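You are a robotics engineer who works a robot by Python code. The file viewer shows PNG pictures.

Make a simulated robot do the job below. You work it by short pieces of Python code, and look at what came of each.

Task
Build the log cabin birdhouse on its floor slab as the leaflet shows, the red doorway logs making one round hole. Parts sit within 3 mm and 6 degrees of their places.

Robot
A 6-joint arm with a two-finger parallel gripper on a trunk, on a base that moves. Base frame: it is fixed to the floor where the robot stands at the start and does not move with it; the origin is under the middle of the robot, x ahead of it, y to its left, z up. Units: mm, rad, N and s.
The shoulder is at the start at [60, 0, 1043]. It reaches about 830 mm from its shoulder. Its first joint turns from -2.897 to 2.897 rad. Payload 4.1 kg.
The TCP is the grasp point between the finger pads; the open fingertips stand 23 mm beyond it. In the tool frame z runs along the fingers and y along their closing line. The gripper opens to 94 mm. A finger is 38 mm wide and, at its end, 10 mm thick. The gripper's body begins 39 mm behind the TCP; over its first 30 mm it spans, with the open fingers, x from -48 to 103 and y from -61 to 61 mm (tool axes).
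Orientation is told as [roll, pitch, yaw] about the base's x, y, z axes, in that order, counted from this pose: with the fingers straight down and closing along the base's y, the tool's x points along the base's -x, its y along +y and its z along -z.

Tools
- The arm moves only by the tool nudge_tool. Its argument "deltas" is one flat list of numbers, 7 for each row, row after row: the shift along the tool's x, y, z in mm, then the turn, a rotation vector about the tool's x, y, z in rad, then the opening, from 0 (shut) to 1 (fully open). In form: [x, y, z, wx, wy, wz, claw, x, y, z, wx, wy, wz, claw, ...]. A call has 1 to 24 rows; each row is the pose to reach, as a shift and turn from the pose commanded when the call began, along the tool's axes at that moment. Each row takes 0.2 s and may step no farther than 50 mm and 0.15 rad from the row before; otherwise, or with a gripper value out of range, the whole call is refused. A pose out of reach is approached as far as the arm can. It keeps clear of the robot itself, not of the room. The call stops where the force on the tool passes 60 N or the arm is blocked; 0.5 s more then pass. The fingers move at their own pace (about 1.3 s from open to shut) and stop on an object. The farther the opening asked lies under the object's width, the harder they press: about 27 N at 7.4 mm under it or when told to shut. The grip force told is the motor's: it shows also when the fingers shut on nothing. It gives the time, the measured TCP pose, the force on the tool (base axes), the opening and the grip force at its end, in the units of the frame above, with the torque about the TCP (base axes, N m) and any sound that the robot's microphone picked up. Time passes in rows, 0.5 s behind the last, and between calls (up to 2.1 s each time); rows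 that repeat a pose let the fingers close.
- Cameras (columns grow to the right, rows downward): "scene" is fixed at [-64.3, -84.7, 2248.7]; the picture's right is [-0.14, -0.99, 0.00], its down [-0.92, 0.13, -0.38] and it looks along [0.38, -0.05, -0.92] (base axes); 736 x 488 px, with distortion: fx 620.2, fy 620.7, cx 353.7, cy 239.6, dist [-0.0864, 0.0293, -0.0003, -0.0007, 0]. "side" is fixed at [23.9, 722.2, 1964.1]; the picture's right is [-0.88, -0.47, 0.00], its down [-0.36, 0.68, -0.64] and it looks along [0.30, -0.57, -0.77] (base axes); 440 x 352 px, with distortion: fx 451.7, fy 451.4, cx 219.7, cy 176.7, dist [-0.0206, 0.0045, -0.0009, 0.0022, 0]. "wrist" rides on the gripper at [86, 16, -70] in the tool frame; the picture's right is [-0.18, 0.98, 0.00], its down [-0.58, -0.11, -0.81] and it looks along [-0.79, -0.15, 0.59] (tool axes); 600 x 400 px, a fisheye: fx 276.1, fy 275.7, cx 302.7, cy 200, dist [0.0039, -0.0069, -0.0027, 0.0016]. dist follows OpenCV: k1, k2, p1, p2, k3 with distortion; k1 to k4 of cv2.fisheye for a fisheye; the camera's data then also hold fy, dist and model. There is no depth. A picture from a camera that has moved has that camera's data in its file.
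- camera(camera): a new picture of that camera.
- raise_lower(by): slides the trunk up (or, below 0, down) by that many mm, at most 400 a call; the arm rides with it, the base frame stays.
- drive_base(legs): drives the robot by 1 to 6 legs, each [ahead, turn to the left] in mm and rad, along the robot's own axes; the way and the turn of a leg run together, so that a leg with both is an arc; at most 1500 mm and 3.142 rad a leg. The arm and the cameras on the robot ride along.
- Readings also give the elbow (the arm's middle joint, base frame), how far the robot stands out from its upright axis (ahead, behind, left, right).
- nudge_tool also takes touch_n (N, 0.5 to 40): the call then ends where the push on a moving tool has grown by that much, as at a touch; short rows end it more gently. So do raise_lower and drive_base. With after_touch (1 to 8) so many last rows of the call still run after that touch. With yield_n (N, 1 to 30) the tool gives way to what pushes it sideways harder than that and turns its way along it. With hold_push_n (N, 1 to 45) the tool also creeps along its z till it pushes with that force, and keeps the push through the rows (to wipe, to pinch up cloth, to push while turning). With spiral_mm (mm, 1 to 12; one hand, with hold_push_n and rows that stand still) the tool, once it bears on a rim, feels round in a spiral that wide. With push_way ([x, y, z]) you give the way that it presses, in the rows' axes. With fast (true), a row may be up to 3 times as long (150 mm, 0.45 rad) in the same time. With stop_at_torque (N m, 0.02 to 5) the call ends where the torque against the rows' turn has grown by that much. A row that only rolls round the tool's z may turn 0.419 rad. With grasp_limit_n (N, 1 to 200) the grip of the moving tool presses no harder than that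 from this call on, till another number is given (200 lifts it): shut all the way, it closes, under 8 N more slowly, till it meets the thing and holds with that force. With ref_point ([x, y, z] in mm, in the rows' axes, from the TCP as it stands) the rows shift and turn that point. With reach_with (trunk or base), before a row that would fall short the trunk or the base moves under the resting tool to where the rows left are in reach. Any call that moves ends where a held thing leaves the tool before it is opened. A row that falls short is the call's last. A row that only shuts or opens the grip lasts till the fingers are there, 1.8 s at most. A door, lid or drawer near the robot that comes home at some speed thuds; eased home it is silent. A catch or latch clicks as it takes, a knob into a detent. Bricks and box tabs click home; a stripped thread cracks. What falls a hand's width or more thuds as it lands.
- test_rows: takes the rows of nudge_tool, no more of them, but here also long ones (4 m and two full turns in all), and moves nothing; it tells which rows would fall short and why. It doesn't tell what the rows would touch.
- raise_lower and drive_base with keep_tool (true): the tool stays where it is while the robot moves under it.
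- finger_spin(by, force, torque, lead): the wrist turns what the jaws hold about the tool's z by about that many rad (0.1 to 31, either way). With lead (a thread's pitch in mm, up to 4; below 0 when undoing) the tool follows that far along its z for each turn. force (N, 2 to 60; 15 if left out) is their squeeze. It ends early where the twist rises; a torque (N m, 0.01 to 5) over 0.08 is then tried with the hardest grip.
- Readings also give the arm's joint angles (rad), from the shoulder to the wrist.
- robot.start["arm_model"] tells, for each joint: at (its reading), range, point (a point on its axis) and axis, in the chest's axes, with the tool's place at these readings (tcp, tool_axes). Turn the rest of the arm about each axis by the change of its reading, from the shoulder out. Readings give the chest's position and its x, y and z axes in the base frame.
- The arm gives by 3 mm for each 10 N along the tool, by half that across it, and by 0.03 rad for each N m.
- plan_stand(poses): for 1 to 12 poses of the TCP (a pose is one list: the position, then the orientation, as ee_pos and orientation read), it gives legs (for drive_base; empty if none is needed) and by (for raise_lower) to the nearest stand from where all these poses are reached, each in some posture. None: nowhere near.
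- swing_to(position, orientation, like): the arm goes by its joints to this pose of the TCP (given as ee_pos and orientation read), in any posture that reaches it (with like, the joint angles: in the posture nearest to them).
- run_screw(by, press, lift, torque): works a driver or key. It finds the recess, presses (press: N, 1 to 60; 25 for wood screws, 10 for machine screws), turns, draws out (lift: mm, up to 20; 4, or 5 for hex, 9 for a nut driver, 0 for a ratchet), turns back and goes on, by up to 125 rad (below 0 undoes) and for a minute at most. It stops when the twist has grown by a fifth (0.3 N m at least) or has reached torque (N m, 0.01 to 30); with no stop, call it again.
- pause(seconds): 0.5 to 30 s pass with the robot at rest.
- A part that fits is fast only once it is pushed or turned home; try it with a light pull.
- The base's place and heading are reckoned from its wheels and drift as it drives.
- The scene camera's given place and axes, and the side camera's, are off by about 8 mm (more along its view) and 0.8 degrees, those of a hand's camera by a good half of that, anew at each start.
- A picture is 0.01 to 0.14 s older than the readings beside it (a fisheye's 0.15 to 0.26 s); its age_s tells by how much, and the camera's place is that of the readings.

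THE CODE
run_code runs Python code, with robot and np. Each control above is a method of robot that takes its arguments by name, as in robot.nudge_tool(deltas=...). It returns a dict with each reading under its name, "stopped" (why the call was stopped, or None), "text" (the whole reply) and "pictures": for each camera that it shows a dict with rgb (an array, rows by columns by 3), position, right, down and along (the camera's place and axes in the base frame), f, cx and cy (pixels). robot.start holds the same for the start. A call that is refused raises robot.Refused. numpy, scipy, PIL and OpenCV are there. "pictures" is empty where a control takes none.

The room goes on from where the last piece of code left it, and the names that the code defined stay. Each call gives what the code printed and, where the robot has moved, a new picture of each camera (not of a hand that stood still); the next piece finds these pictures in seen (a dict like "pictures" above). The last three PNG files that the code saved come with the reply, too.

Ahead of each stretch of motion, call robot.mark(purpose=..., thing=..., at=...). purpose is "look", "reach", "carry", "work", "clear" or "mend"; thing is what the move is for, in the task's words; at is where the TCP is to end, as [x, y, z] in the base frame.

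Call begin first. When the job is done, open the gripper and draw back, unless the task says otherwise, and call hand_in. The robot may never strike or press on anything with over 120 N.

Request:
begin()

```text
The code runs in /workdir/runs/start0.
time_s: 0.0
ee_pos: [141.4, -363.1, 1102.9]
orientation: [0.001, 0.0, 0.0]
contact_force: [0.3, 0.5, 0.0]
ft_torque: [0.02, -0.01, -0.02]
grip_width: 93.9
grip_force: 0.3
joint angles: [1.349, 0.017, 0.0, 1.883, 0.0, 1.241, -1.349]
elbow: [69.1, -41.2, 1354.3]
trunk travel left (down, up): [-473.0, 117.0]
robot x, y, heading: [-3.0, -2.1, 0.001]
stands out: [255.0, 255.0, 268.0, 424.0]
chest position: [-0.6, -0.1, 1042.7]
chest axes: [[1.0, 0.0, 0.0], [0.0, 1.0, 0.0], [0.0, 0.0, 1.0]]
at 0 s; pictures: scene, wrist, side
```

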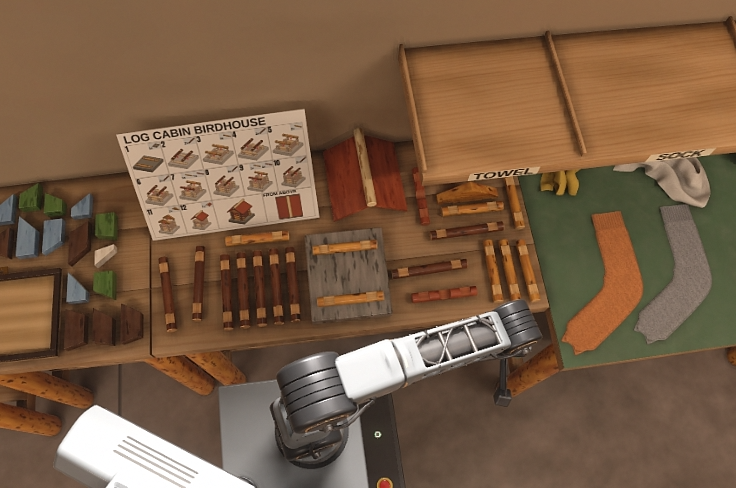

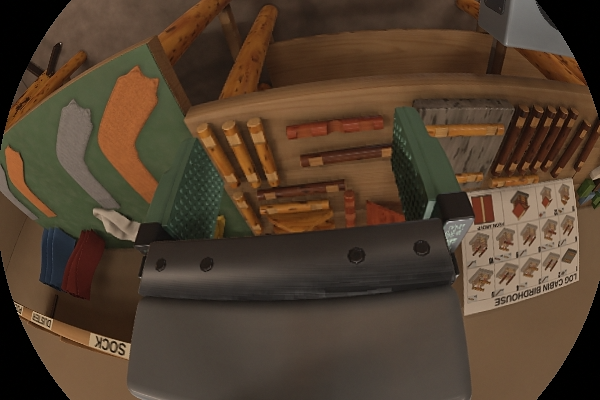

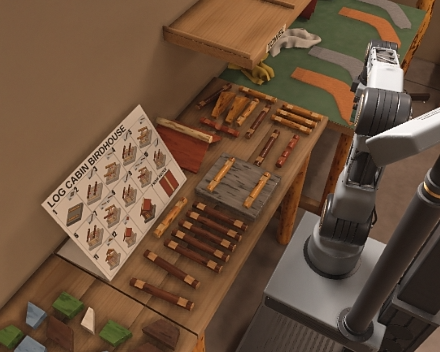

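```python
import cv2, json
from PIL import Image
S=robot.start
print(S.keys())
for k,v in S['pictures'].items():
    print(k,{a:(b if a!='rgb' else b.shape) for a,b in v.items()})
print(S['arm_model'])
def save(img,name,box=None,sc=1):
    if box is not None:
        img=img[box[1]:box[3],box[0]:box[2]]
    if sc!=1: img=cv2.resize(img,None,fx=sc,fy=sc,interpolation=cv2.INTER_CUBIC)
    Image.fromarray(img).save(name)
sc=S['pictures']['scene']['rgb']
save(sc,'a.png',(110,100,330,250),6)
save(sc,'b.png',(290,110,560,340),5)
save(S['pictures']['side']['rgb'],'c.png',(30,60,340,330),4)
```

```text
dict_keys(['stopped', 'text', 'time_s', 'ee_pos', 'orientation', 'contact_force', 'ft_torque', 'grip_width', 'grip_force', 'joint angles', 'elbow', 'trunk travel left (down, up)', 'robot x, y, heading', 'stands out', 'chest position', 'chest axes', 'pictures', 'arm_model'])
scene {'position': array([ -64.3,  -84.7, 2248.7]), 'right': array([-0.1423, -0.9898,  0.    ]), 'down': array([-0.9153,  0.1316, -0.3806]), 'along': array([ 0.3767, -0.0542, -0.9247]), 'f': 620.2, 'cx': 353.7, 'cy': 239.6, 'fy': 620.7, 'dist': array([-0.0864,  0.0293, -0.0003, -0.0007,  0.    ]), 'model': 'radial', 'age_s': 0.084, 'rgb': (488, 736, 3)}
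wrist {'position': array([  54.7, -346.1, 1172.2]), 'right': array([1.831e-01, 9.831e-01, 9.000e-04]), 'down': array([ 0.5823, -0.1091,  0.8056]), 'along': array([ 0.7921, -0.147 , -0.5925]), 'f': 276.1, 'cx': 302.7, 'cy': 200.0, 'fy': 275.7, 'dist': array([ 0.0039, -0.0069, -0.0027,  0.0016]), 'model': 'fisheye', 'age_s': 0.229, 'rgb': (400, 600, 3)}
side {'position': array([  23.9,  722.2, 1964.1]), 'right': array([-0.881 , -0.4732,  0.    ]), 'down': array([-0.3625,  0.675 , -0.6426]), 'along': array([ 0.3041, -0.5661, -0.7662]), 'f': 451.7, 'cx': 219.7, 'cy': 176.7, 'fy': 451.4, 'dist': array([-0.0206,  0.0045, -0.0009,  0.0022,  0.    ]), 'model': 'radial', 'age_s': 0.091, 'rgb': (352, 440, 3)}
{'at': [1.34914, 0.0171, 0.0, 1.88286, 0.0, 1.2418, -1.34914], 'range': [[-2.86234, 2.86234], [-1.46608, 2.05949], [0.0, 0.0], [0.03491, 2.56563], [-2.86234, 2.86234], [-2.00713, 2.00713], [-3.00197, 3.00197]], 'point': [[60.0, 0.0, -160.8], [60.0, 0.0, 0.1], [60.4, -1.5, 93.7], [69.2, -40.5, 311.6], [94.2, -151.5, 311.0], [141.8, -362.9, 237.0], [141.8, -362.9, 167.0]], 'axis': [[0.0, 0.0, -1.0], [0.9756, 0.2198, 0.0], [0.0, 0.0, 0.0], [0.9756, 0.2198, 0.0], [0.208, -0.9232, -0.3231], [0.9755, 0.2198, -0.0001], [-0.0001, 0.0, -1.0]], 'slides': [False, False, False, False, False, False, False], 'tcp': [141.8, -362.9, 60.0], 'tool_axes': [[-1.0, 0.0001, 0.0001], [0.0001, 1.0, 0.0], [-0.0001, 0.0, -1.0]]}
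at 0 s; pictures: a.png, b.png, c.png
```

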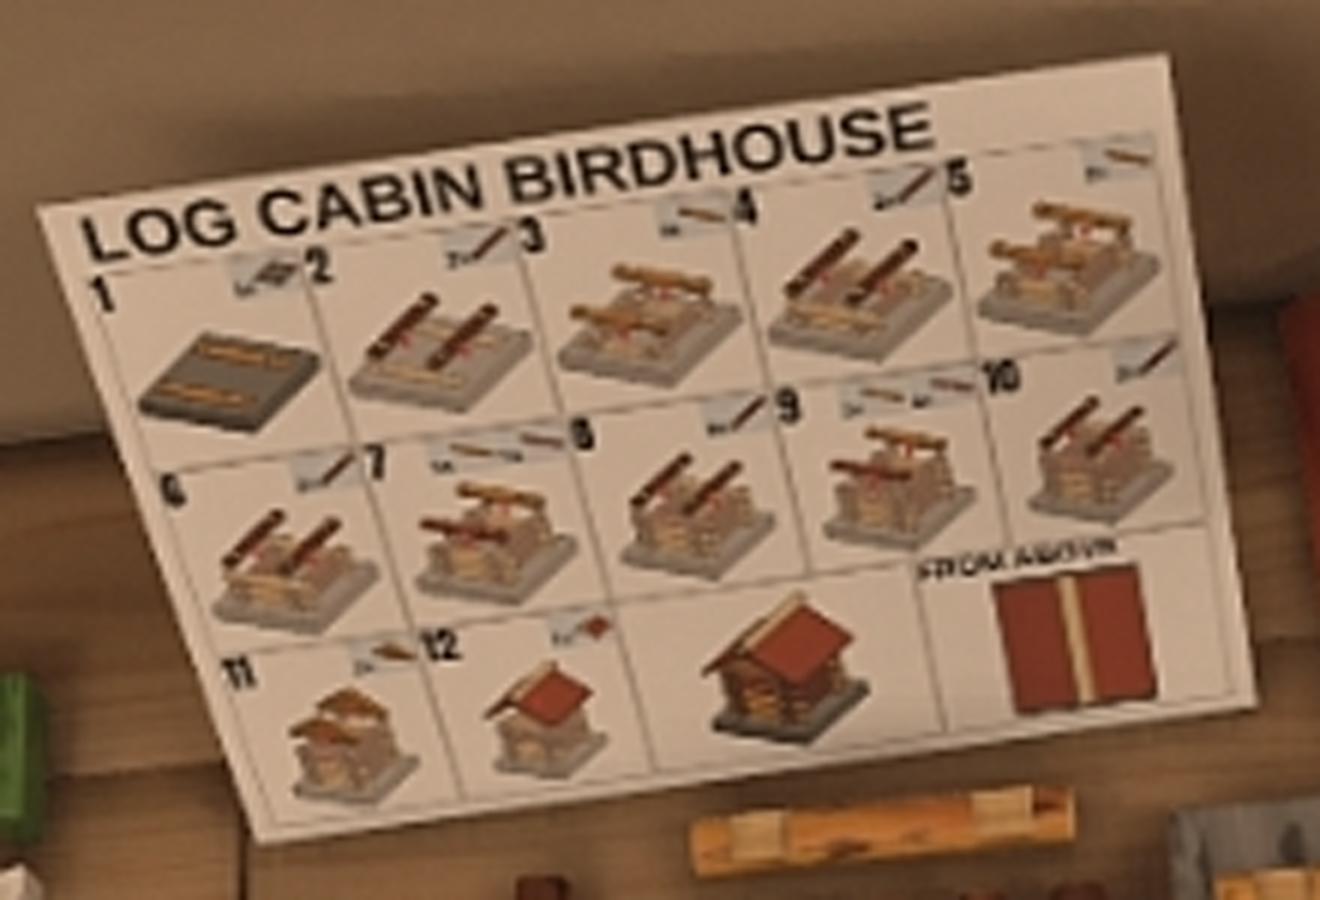

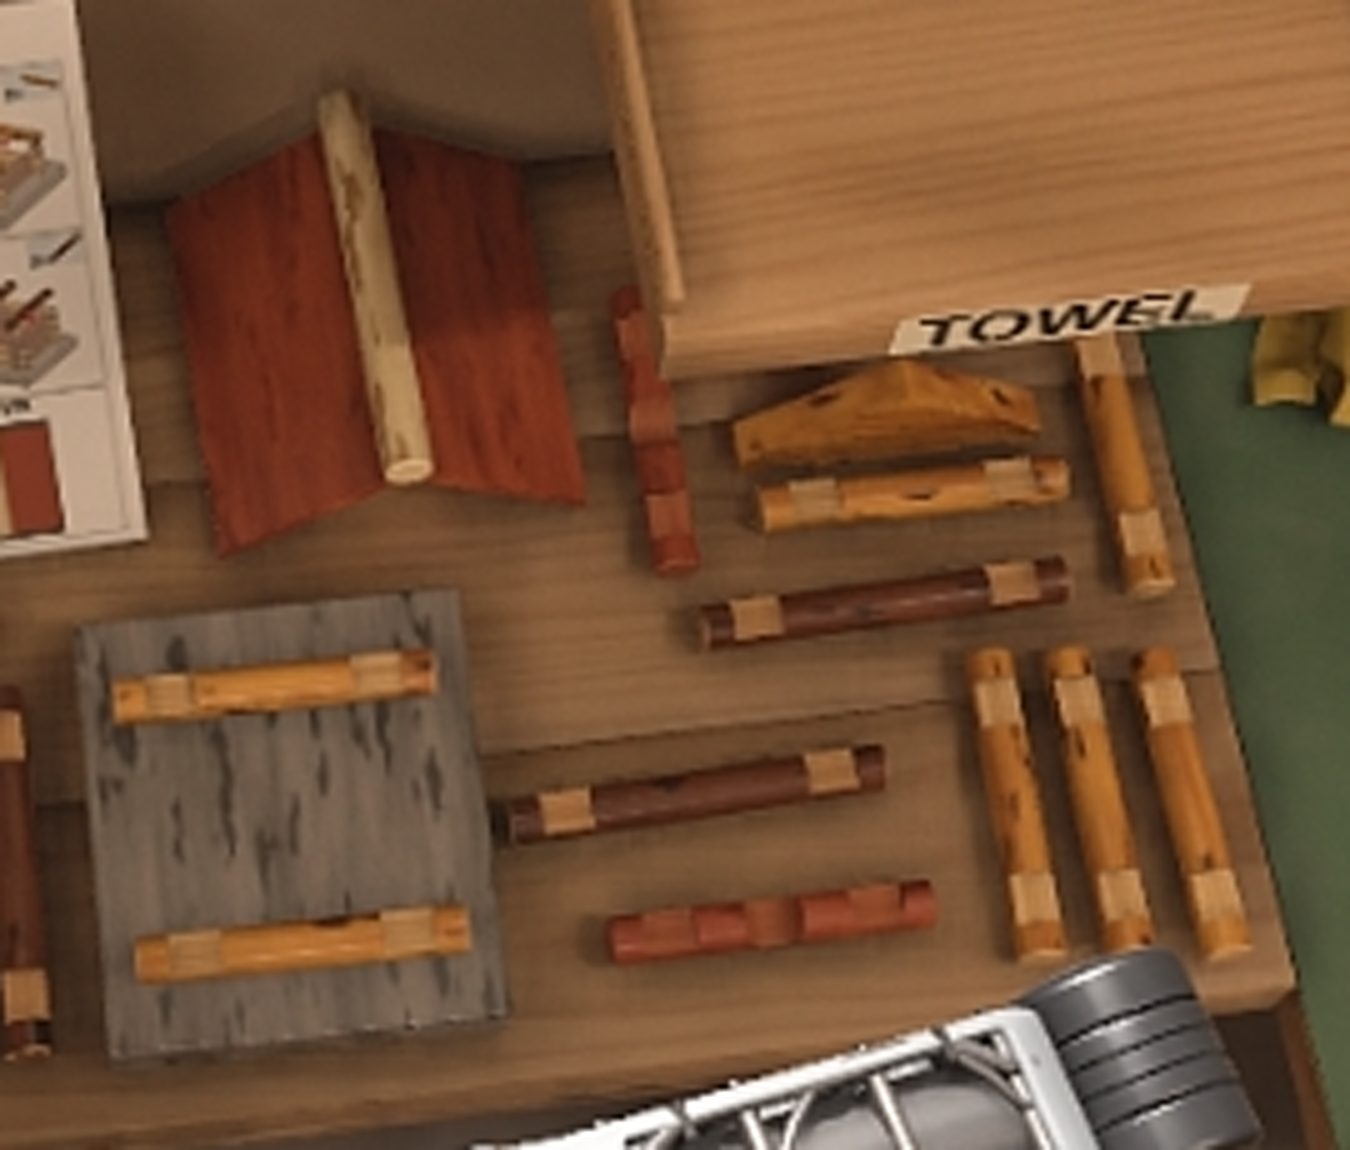

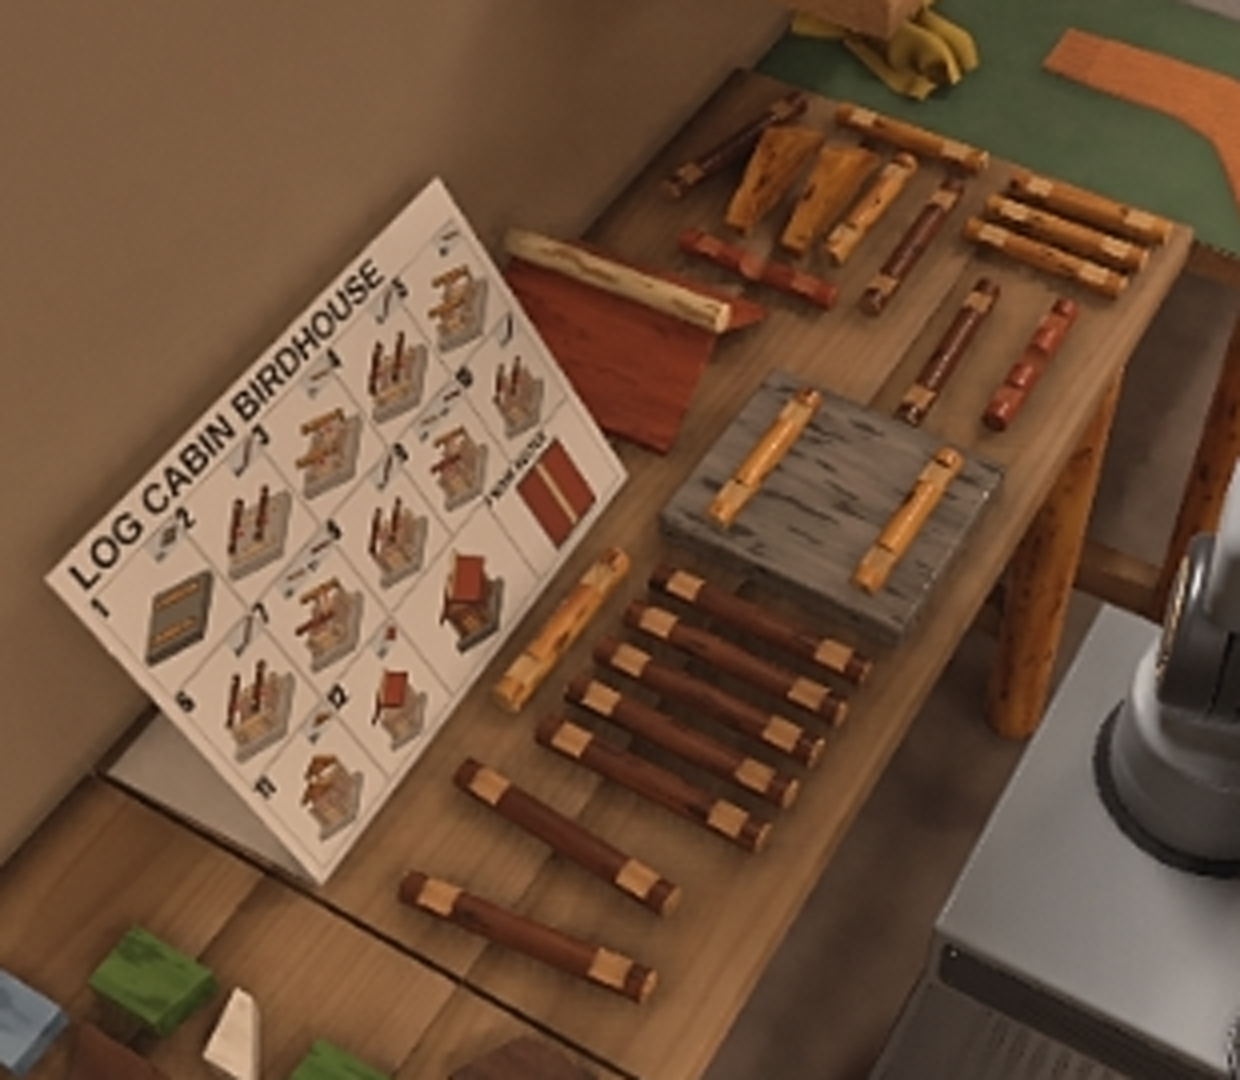

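```python
from scipy.spatial.transform import Rotation as Rot
from scipy.optimize import least_squares
def Kof(c): return np.array([[c['f'],0,c['cx']],[0,c['fy'],c['cy']],[0,0,1.]])
def Rof(c):
    R=np.array([c['right'],c['down'],c['along']],float).T
    U,_,Vt=np.linalg.svd(R); return U@Vt
def proj_cam(c,Pc):
    Pc=np.atleast_2d(Pc)
    d=c['dist']
    if c['model']=='fisheye':
        r=np.hypot(Pc[:,0],Pc[:,1]); th=np.arctan2(r,Pc[:,2])
        td=th*(1+d[0]*th**2+d[1]*th**4+d[2]*th**6+d[3]*th**8)
        s=td/np.maximum(r,1e-9)
        return np.c_[c['f']*Pc[:,0]*s+c['cx'],c['fy']*Pc[:,1]*s+c['cy']]
    x=Pc[:,0]/Pc[:,2];y=Pc[:,1]/Pc[:,2];r2=x*x+y*y
    k=1+d[0]*r2+d[1]*r2**2+d[4]*r2**3
    xd=x*k+2*d[2]*x*y+d[3]*(r2+2*x*x); yd=y*k+d[2]*(r2+2*y*y)+2*d[3]*x*y
    return np.c_[c['f']*xd+c['cx'],c['fy']*yd+c['cy']]
def proj(c,P):
    return proj_cam(c,(np.atleast_2d(P)-c['position'])@Rof(c))
def ray(c,uv):
    uv=np.atleast_2d(np.array(uv,float))
    if c['model']=='fisheye':
        x=(uv[:,0]-c['cx'])/c['f'];y=(uv[:,1]-c['cy'])/c['fy'];td=np.hypot(x,y);th=td.copy();d=c['dist']
        for i in range(20): th=td/(1+d[0]*th**2+d[1]*th**4+d[2]*th**6+d[3]*th**8)
        s=np.sin(th)/np.maximum(td,1e-9); D=np.c_[x*s,y*s,np.cos(th)]
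    else:
        p=cv2.undistortPoints(uv[:,None,:],Kof(c),np.array(c['dist']))[:,0]
        D=np.c_[p,np.ones(len(p))]; D/=np.linalg.norm(D,axis=1)[:,None]
    return D@Rof(c).T
def onz(c,uv,z):
    D=ray(c,uv); t=(z-c['position'][2])/D[:,2]
    return c['position']+D*t[:,None]
def tri(obs):
    A=np.zeros((3,3));b=np.zeros(3)
    for c,uv in obs:
        d=ray(c,uv)[0];M=np.eye(3)-np.outer(d,d);A+=M;b+=M@c['position']
    P=np.linalg.solve(A,b)
    return P,[np.round(proj(c,P)[0]-np.array(uv),1) for c,uv in obs]
P0=S['pictures']
np.set_printoptions(suppress=True,precision=2,linewidth=160)
r=robot.camera(camera='scene')
print(np.abs(r['pictures']['scene']['rgb'].astype(int)-sc).mean(), r['text'])
w=P0['wrist']['rgb']
save(w,'a.png',(180,85,420,245),6)
save(w,'b.png',(400,85,600,325),5)
save(P0['side']['rgb'],'c.png',(150,65,335,185),8)
```

```text
0.8047264789736279 taken
at 0 s; pictures: a.png, b.png, c.png
```

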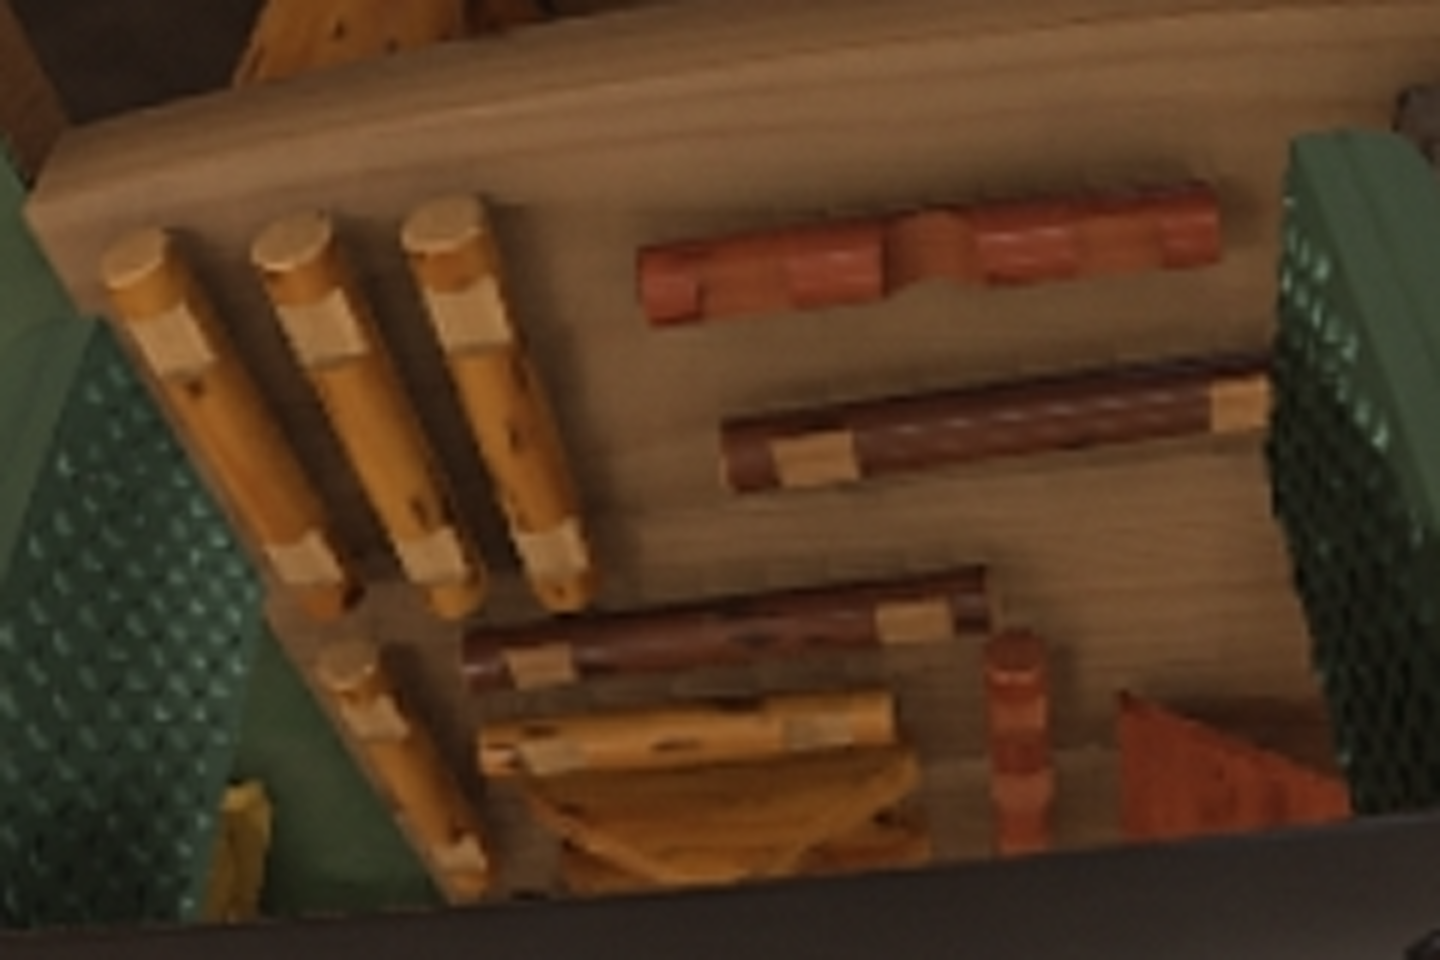

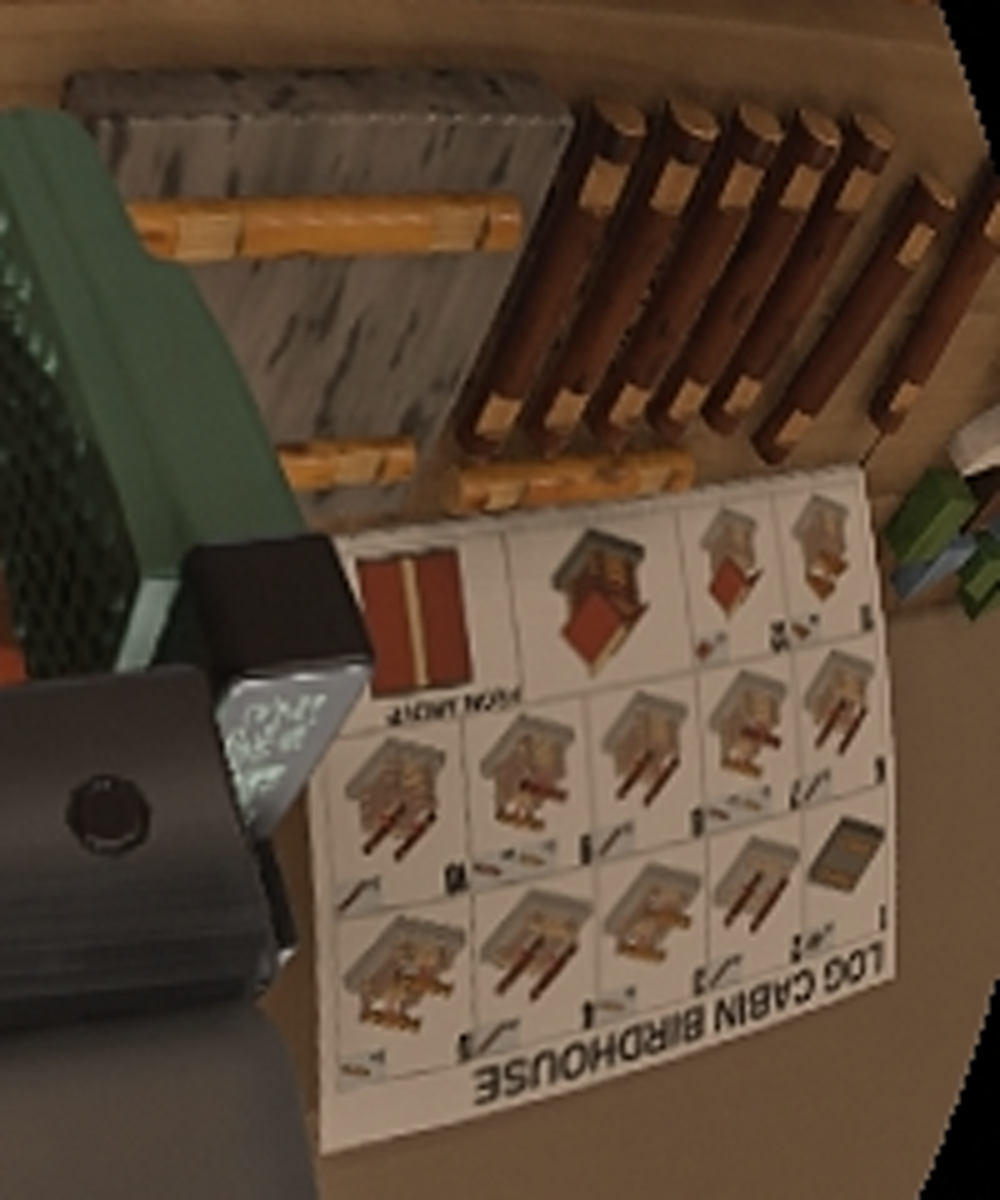

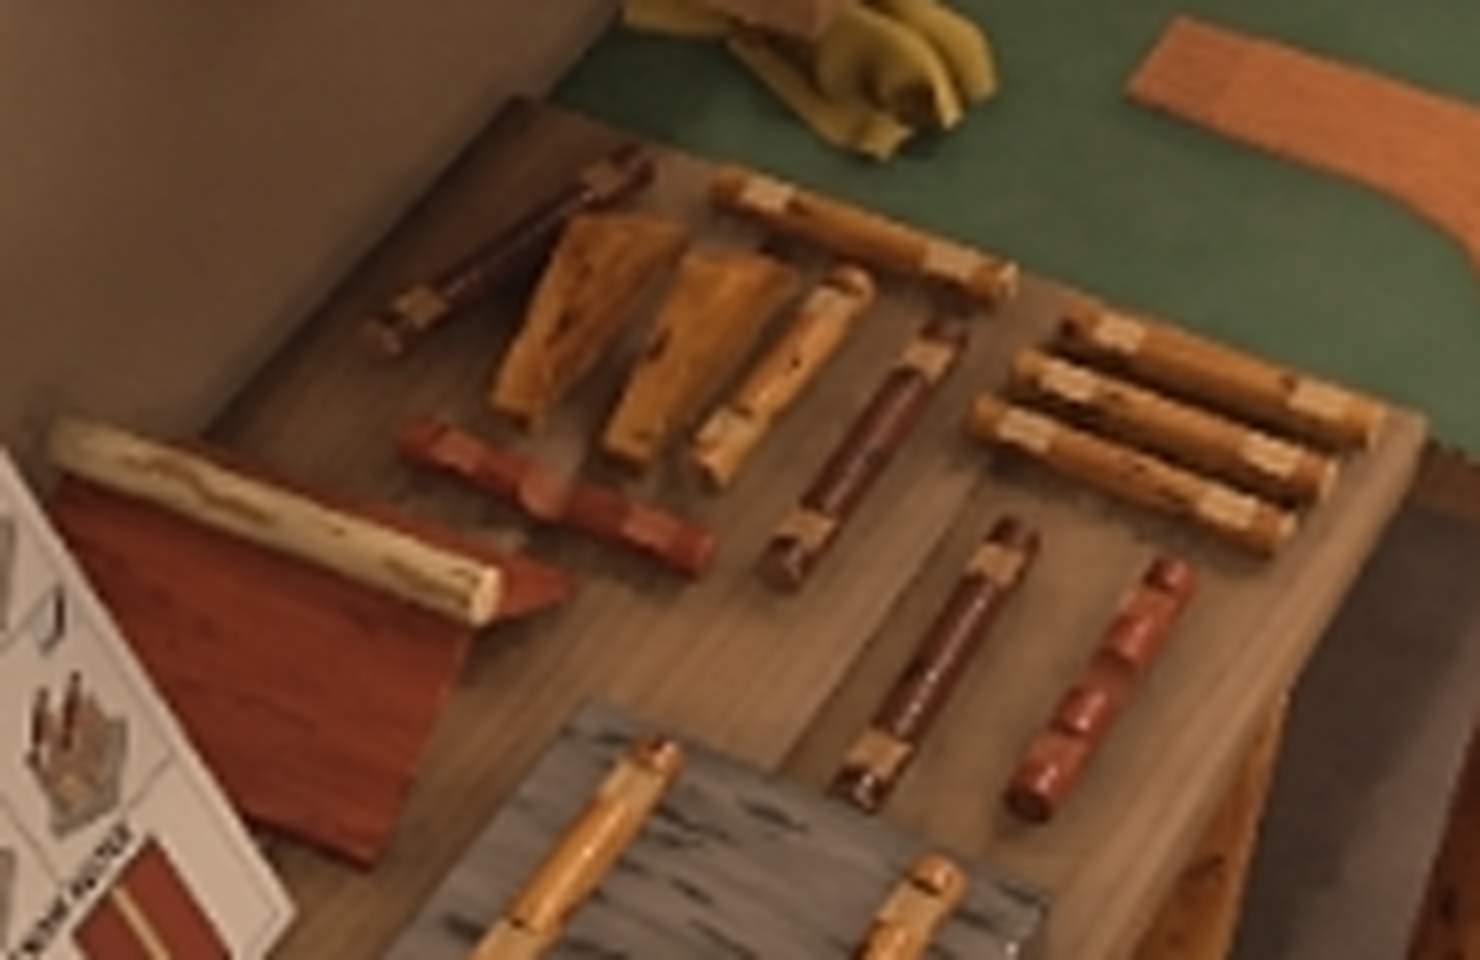

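```python
sc_,sd_,wr_=P0['scene'],P0['side'],P0['wrist']
def up(box,s,x,y): return (box[0]+(x+0.5)/s-0.5, box[1]+(y+0.5)/s-0.5)
B=lambda x,y: up((290,110),5,x,y)
C=lambda x,y: up((30,60),4,x,y)
C8=lambda x,y: up((150,65),8,x,y)
A6=lambda x,y: up((110,100),6,x,y)
W6=lambda x,y: up((180,85),6,x,y)
W5=lambda x,y: up((400,85),5,x,y)
pts={
'slab far left':[(sc_,B(76,628)),(sd_,C(660,512))],
'slab far right':[(sc_,B(458,590)),(sd_,C(778,370))],
'slab near right':[(sc_,B(508,1016)),(sd_,C(1004,468))],
'slab near left':[(sc_,B(110,1057)),(sd_,C(903,632)),(wr_,W5(572,120))],
'table near right':[(sc_,B(1293,985)),(sd_,C8(1425,415)),(wr_,W6(25,210))],
'roof near left':[(sc_,B(220,553)),(sd_,C8(372,865))],
'roof near right':[(sc_,B(584,503)),(sd_,C8(574,582)),(wr_,W6(1122,695))],
'ridge near':[(sc_,B(410,468)),(sd_,C8(487,597))],
'ridge far':[(sc_,B(340,95)),(sd_,C8(55,440))],
'leaf TL':[(sc_,A6(38,208)),(sd_,C(46,578)),(wr_,W5(895,978))],
'leaf TR':[(sc_,A6(1167,55)),(sd_,C(438,178)),(wr_,W5(322,1152))],
'leaf BL':[(sc_,A6(258,843)),(sd_,C(320,884)),(wr_,W5(862,466))],
'leaf BR':[(sc_,A6(1256,705)),(sd_,C(627,474))],
'shelf near left':[(sc_,B(665,345)),(sd_,(250,62))],
}
for k,o in pts.items(): print(k,*tri(o))
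save(sd_['rgb'],'a.png',(140,0,340,130),6)
save(sc_['rgb'],'b.png',(380,10,736,230),4)
save(sc_['rgb'],'c.png',(140,220,400,360),5)
```

```text
slab far left [539.36 -49.24 815.29] [array([0.5, 3.5]), array([-2.2, -1.5])]
slab far right [ 534.23 -242.51  806.87] [array([0.6, 4.1]), array([-2.5, -1.7])]
slab near right [ 312.73 -230.63  808.12] [array([0.4, 3.7]), array([-2.2, -1.4])]
slab near left [311.65 -31.2  832.77] [array([-3.4,  4.9]), array([-2. , -3.6]), array([-2.7, -1.1])]
table near right [ 280.29 -610.07  790.74] [array([-2.5,  2.5]), array([-2.4, -1.9]), array([-3.9, -2.2])]
roof near left [ 581.   -126.73  788.25] [array([0.6, 3.7]), array([-2.3, -1.6])]
roof near right [ 573.63 -303.11  807.85] [array([-3.7,  4.2]), array([-1.4, -1.6]), array([-3.9,  1.3])]
ridge near [ 576.79 -222.96  868.13] [array([0.6, 4. ]), array([-2.4, -1.7])]
ridge far [ 795.9  -220.6   865.43] [array([0.7, 3.8]), array([-2.3, -1.7])]
leaf TL [ 730.56  344.62 1072.94] [array([-3.6,  5. ]), array([-0.7, -2.6]), array([-2.3,  0.9])]
leaf TR [ 734.01  -78.81 1071.41] [array([-3.5,  5.4]), array([-1.5, -2.2]), array([-3.3,  1.2])]
leaf BL [580.45 344.87 809.89] [array([-4.,  5.]), array([-0.5, -2.7]), array([-2.4,  1.2])]
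leaf BR [596.92 -90.42 787.27] [array([0.5, 3.2]), array([-2. , -1.4])]
shelf near left [ 478.67 -300.92 1165.3 ] [array([0.6, 3.5]), array([-1.9, -1.4])]
at 0 s; pictures: a.png, b.png, c.png
```

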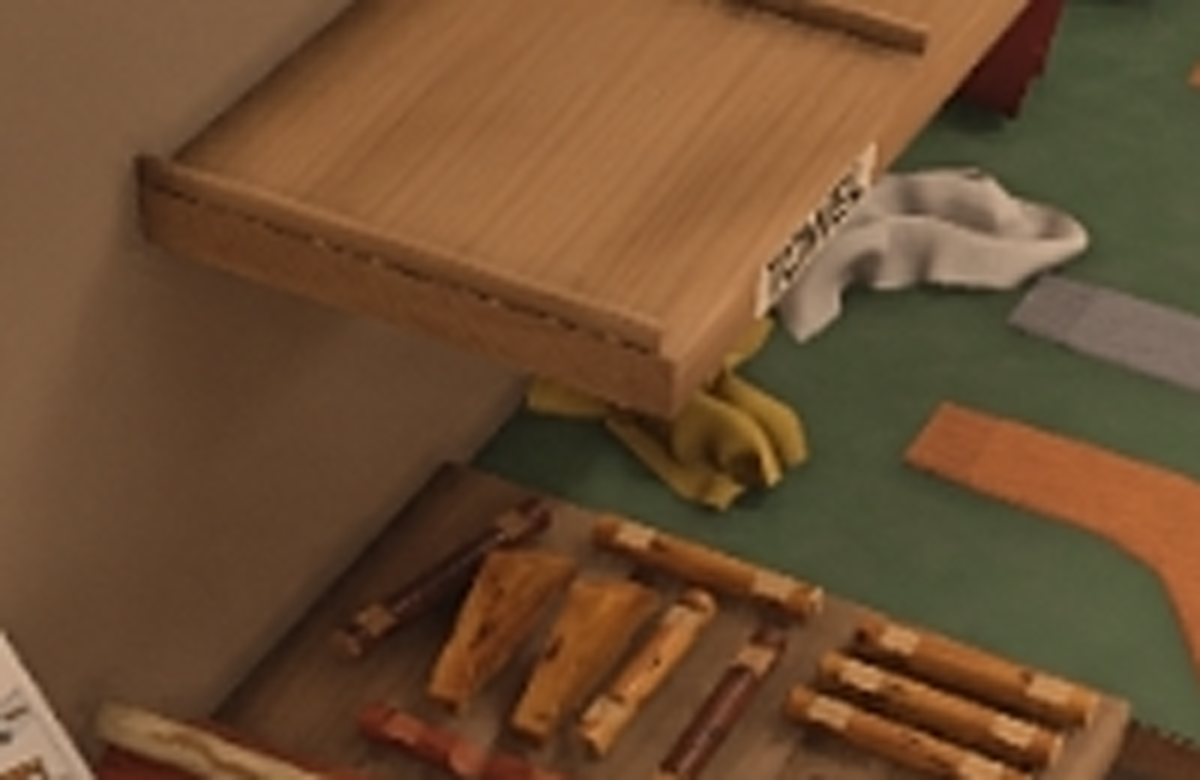

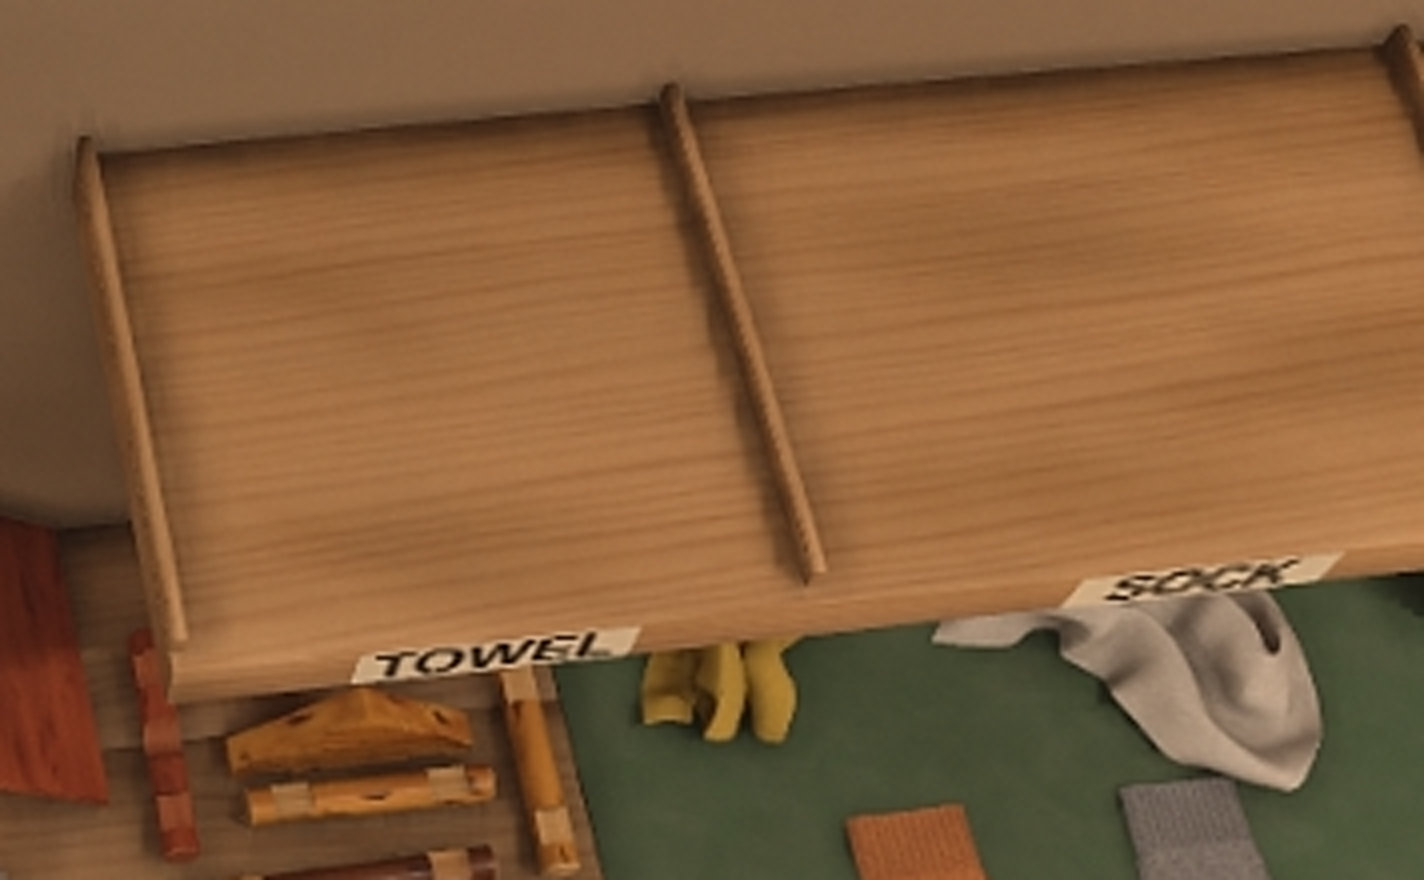

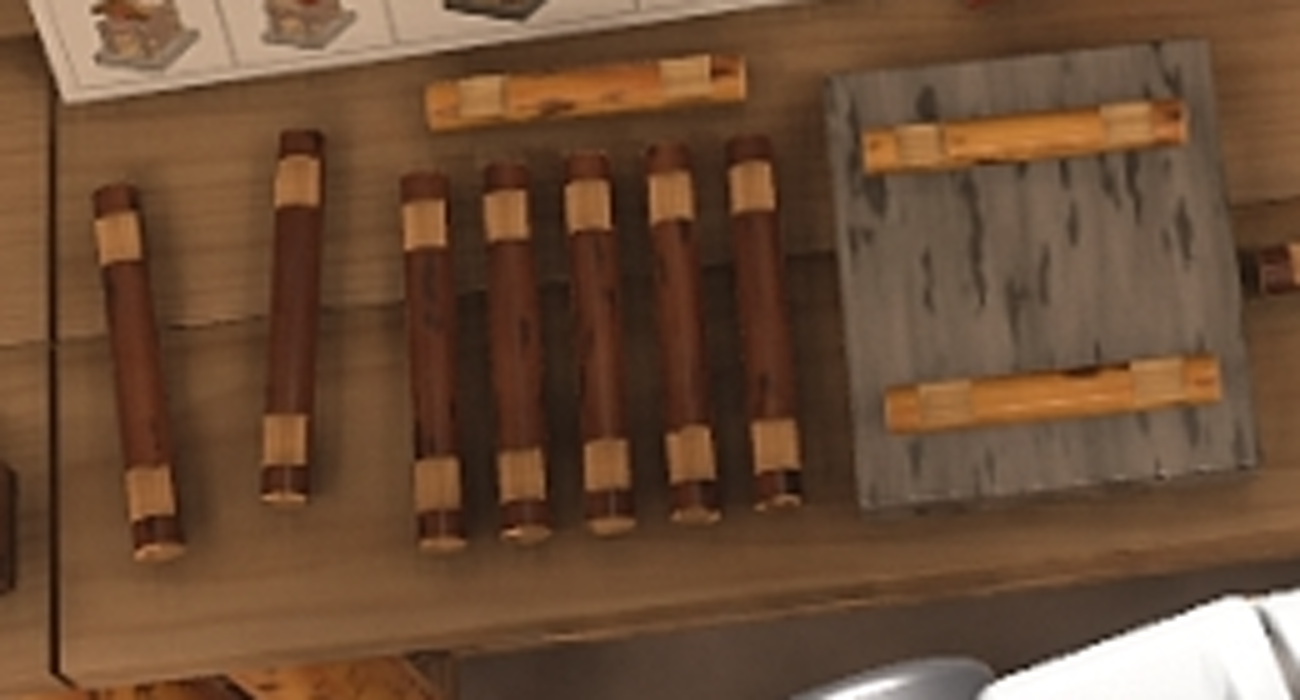

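```python
def gam(img,g=0.6): return (255*(img/255.)**g).astype(np.uint8)
save(gam(sd_['rgb']),'a.png',(200,20,440,352),4)
save(gam(sc_['rgb']),'b.png',(120,280,600,488),3)
save(gam(wr_['rgb']),'c.png',None,2.4)
```

```text
at 0 s; pictures: a.png, b.png, c.png
```

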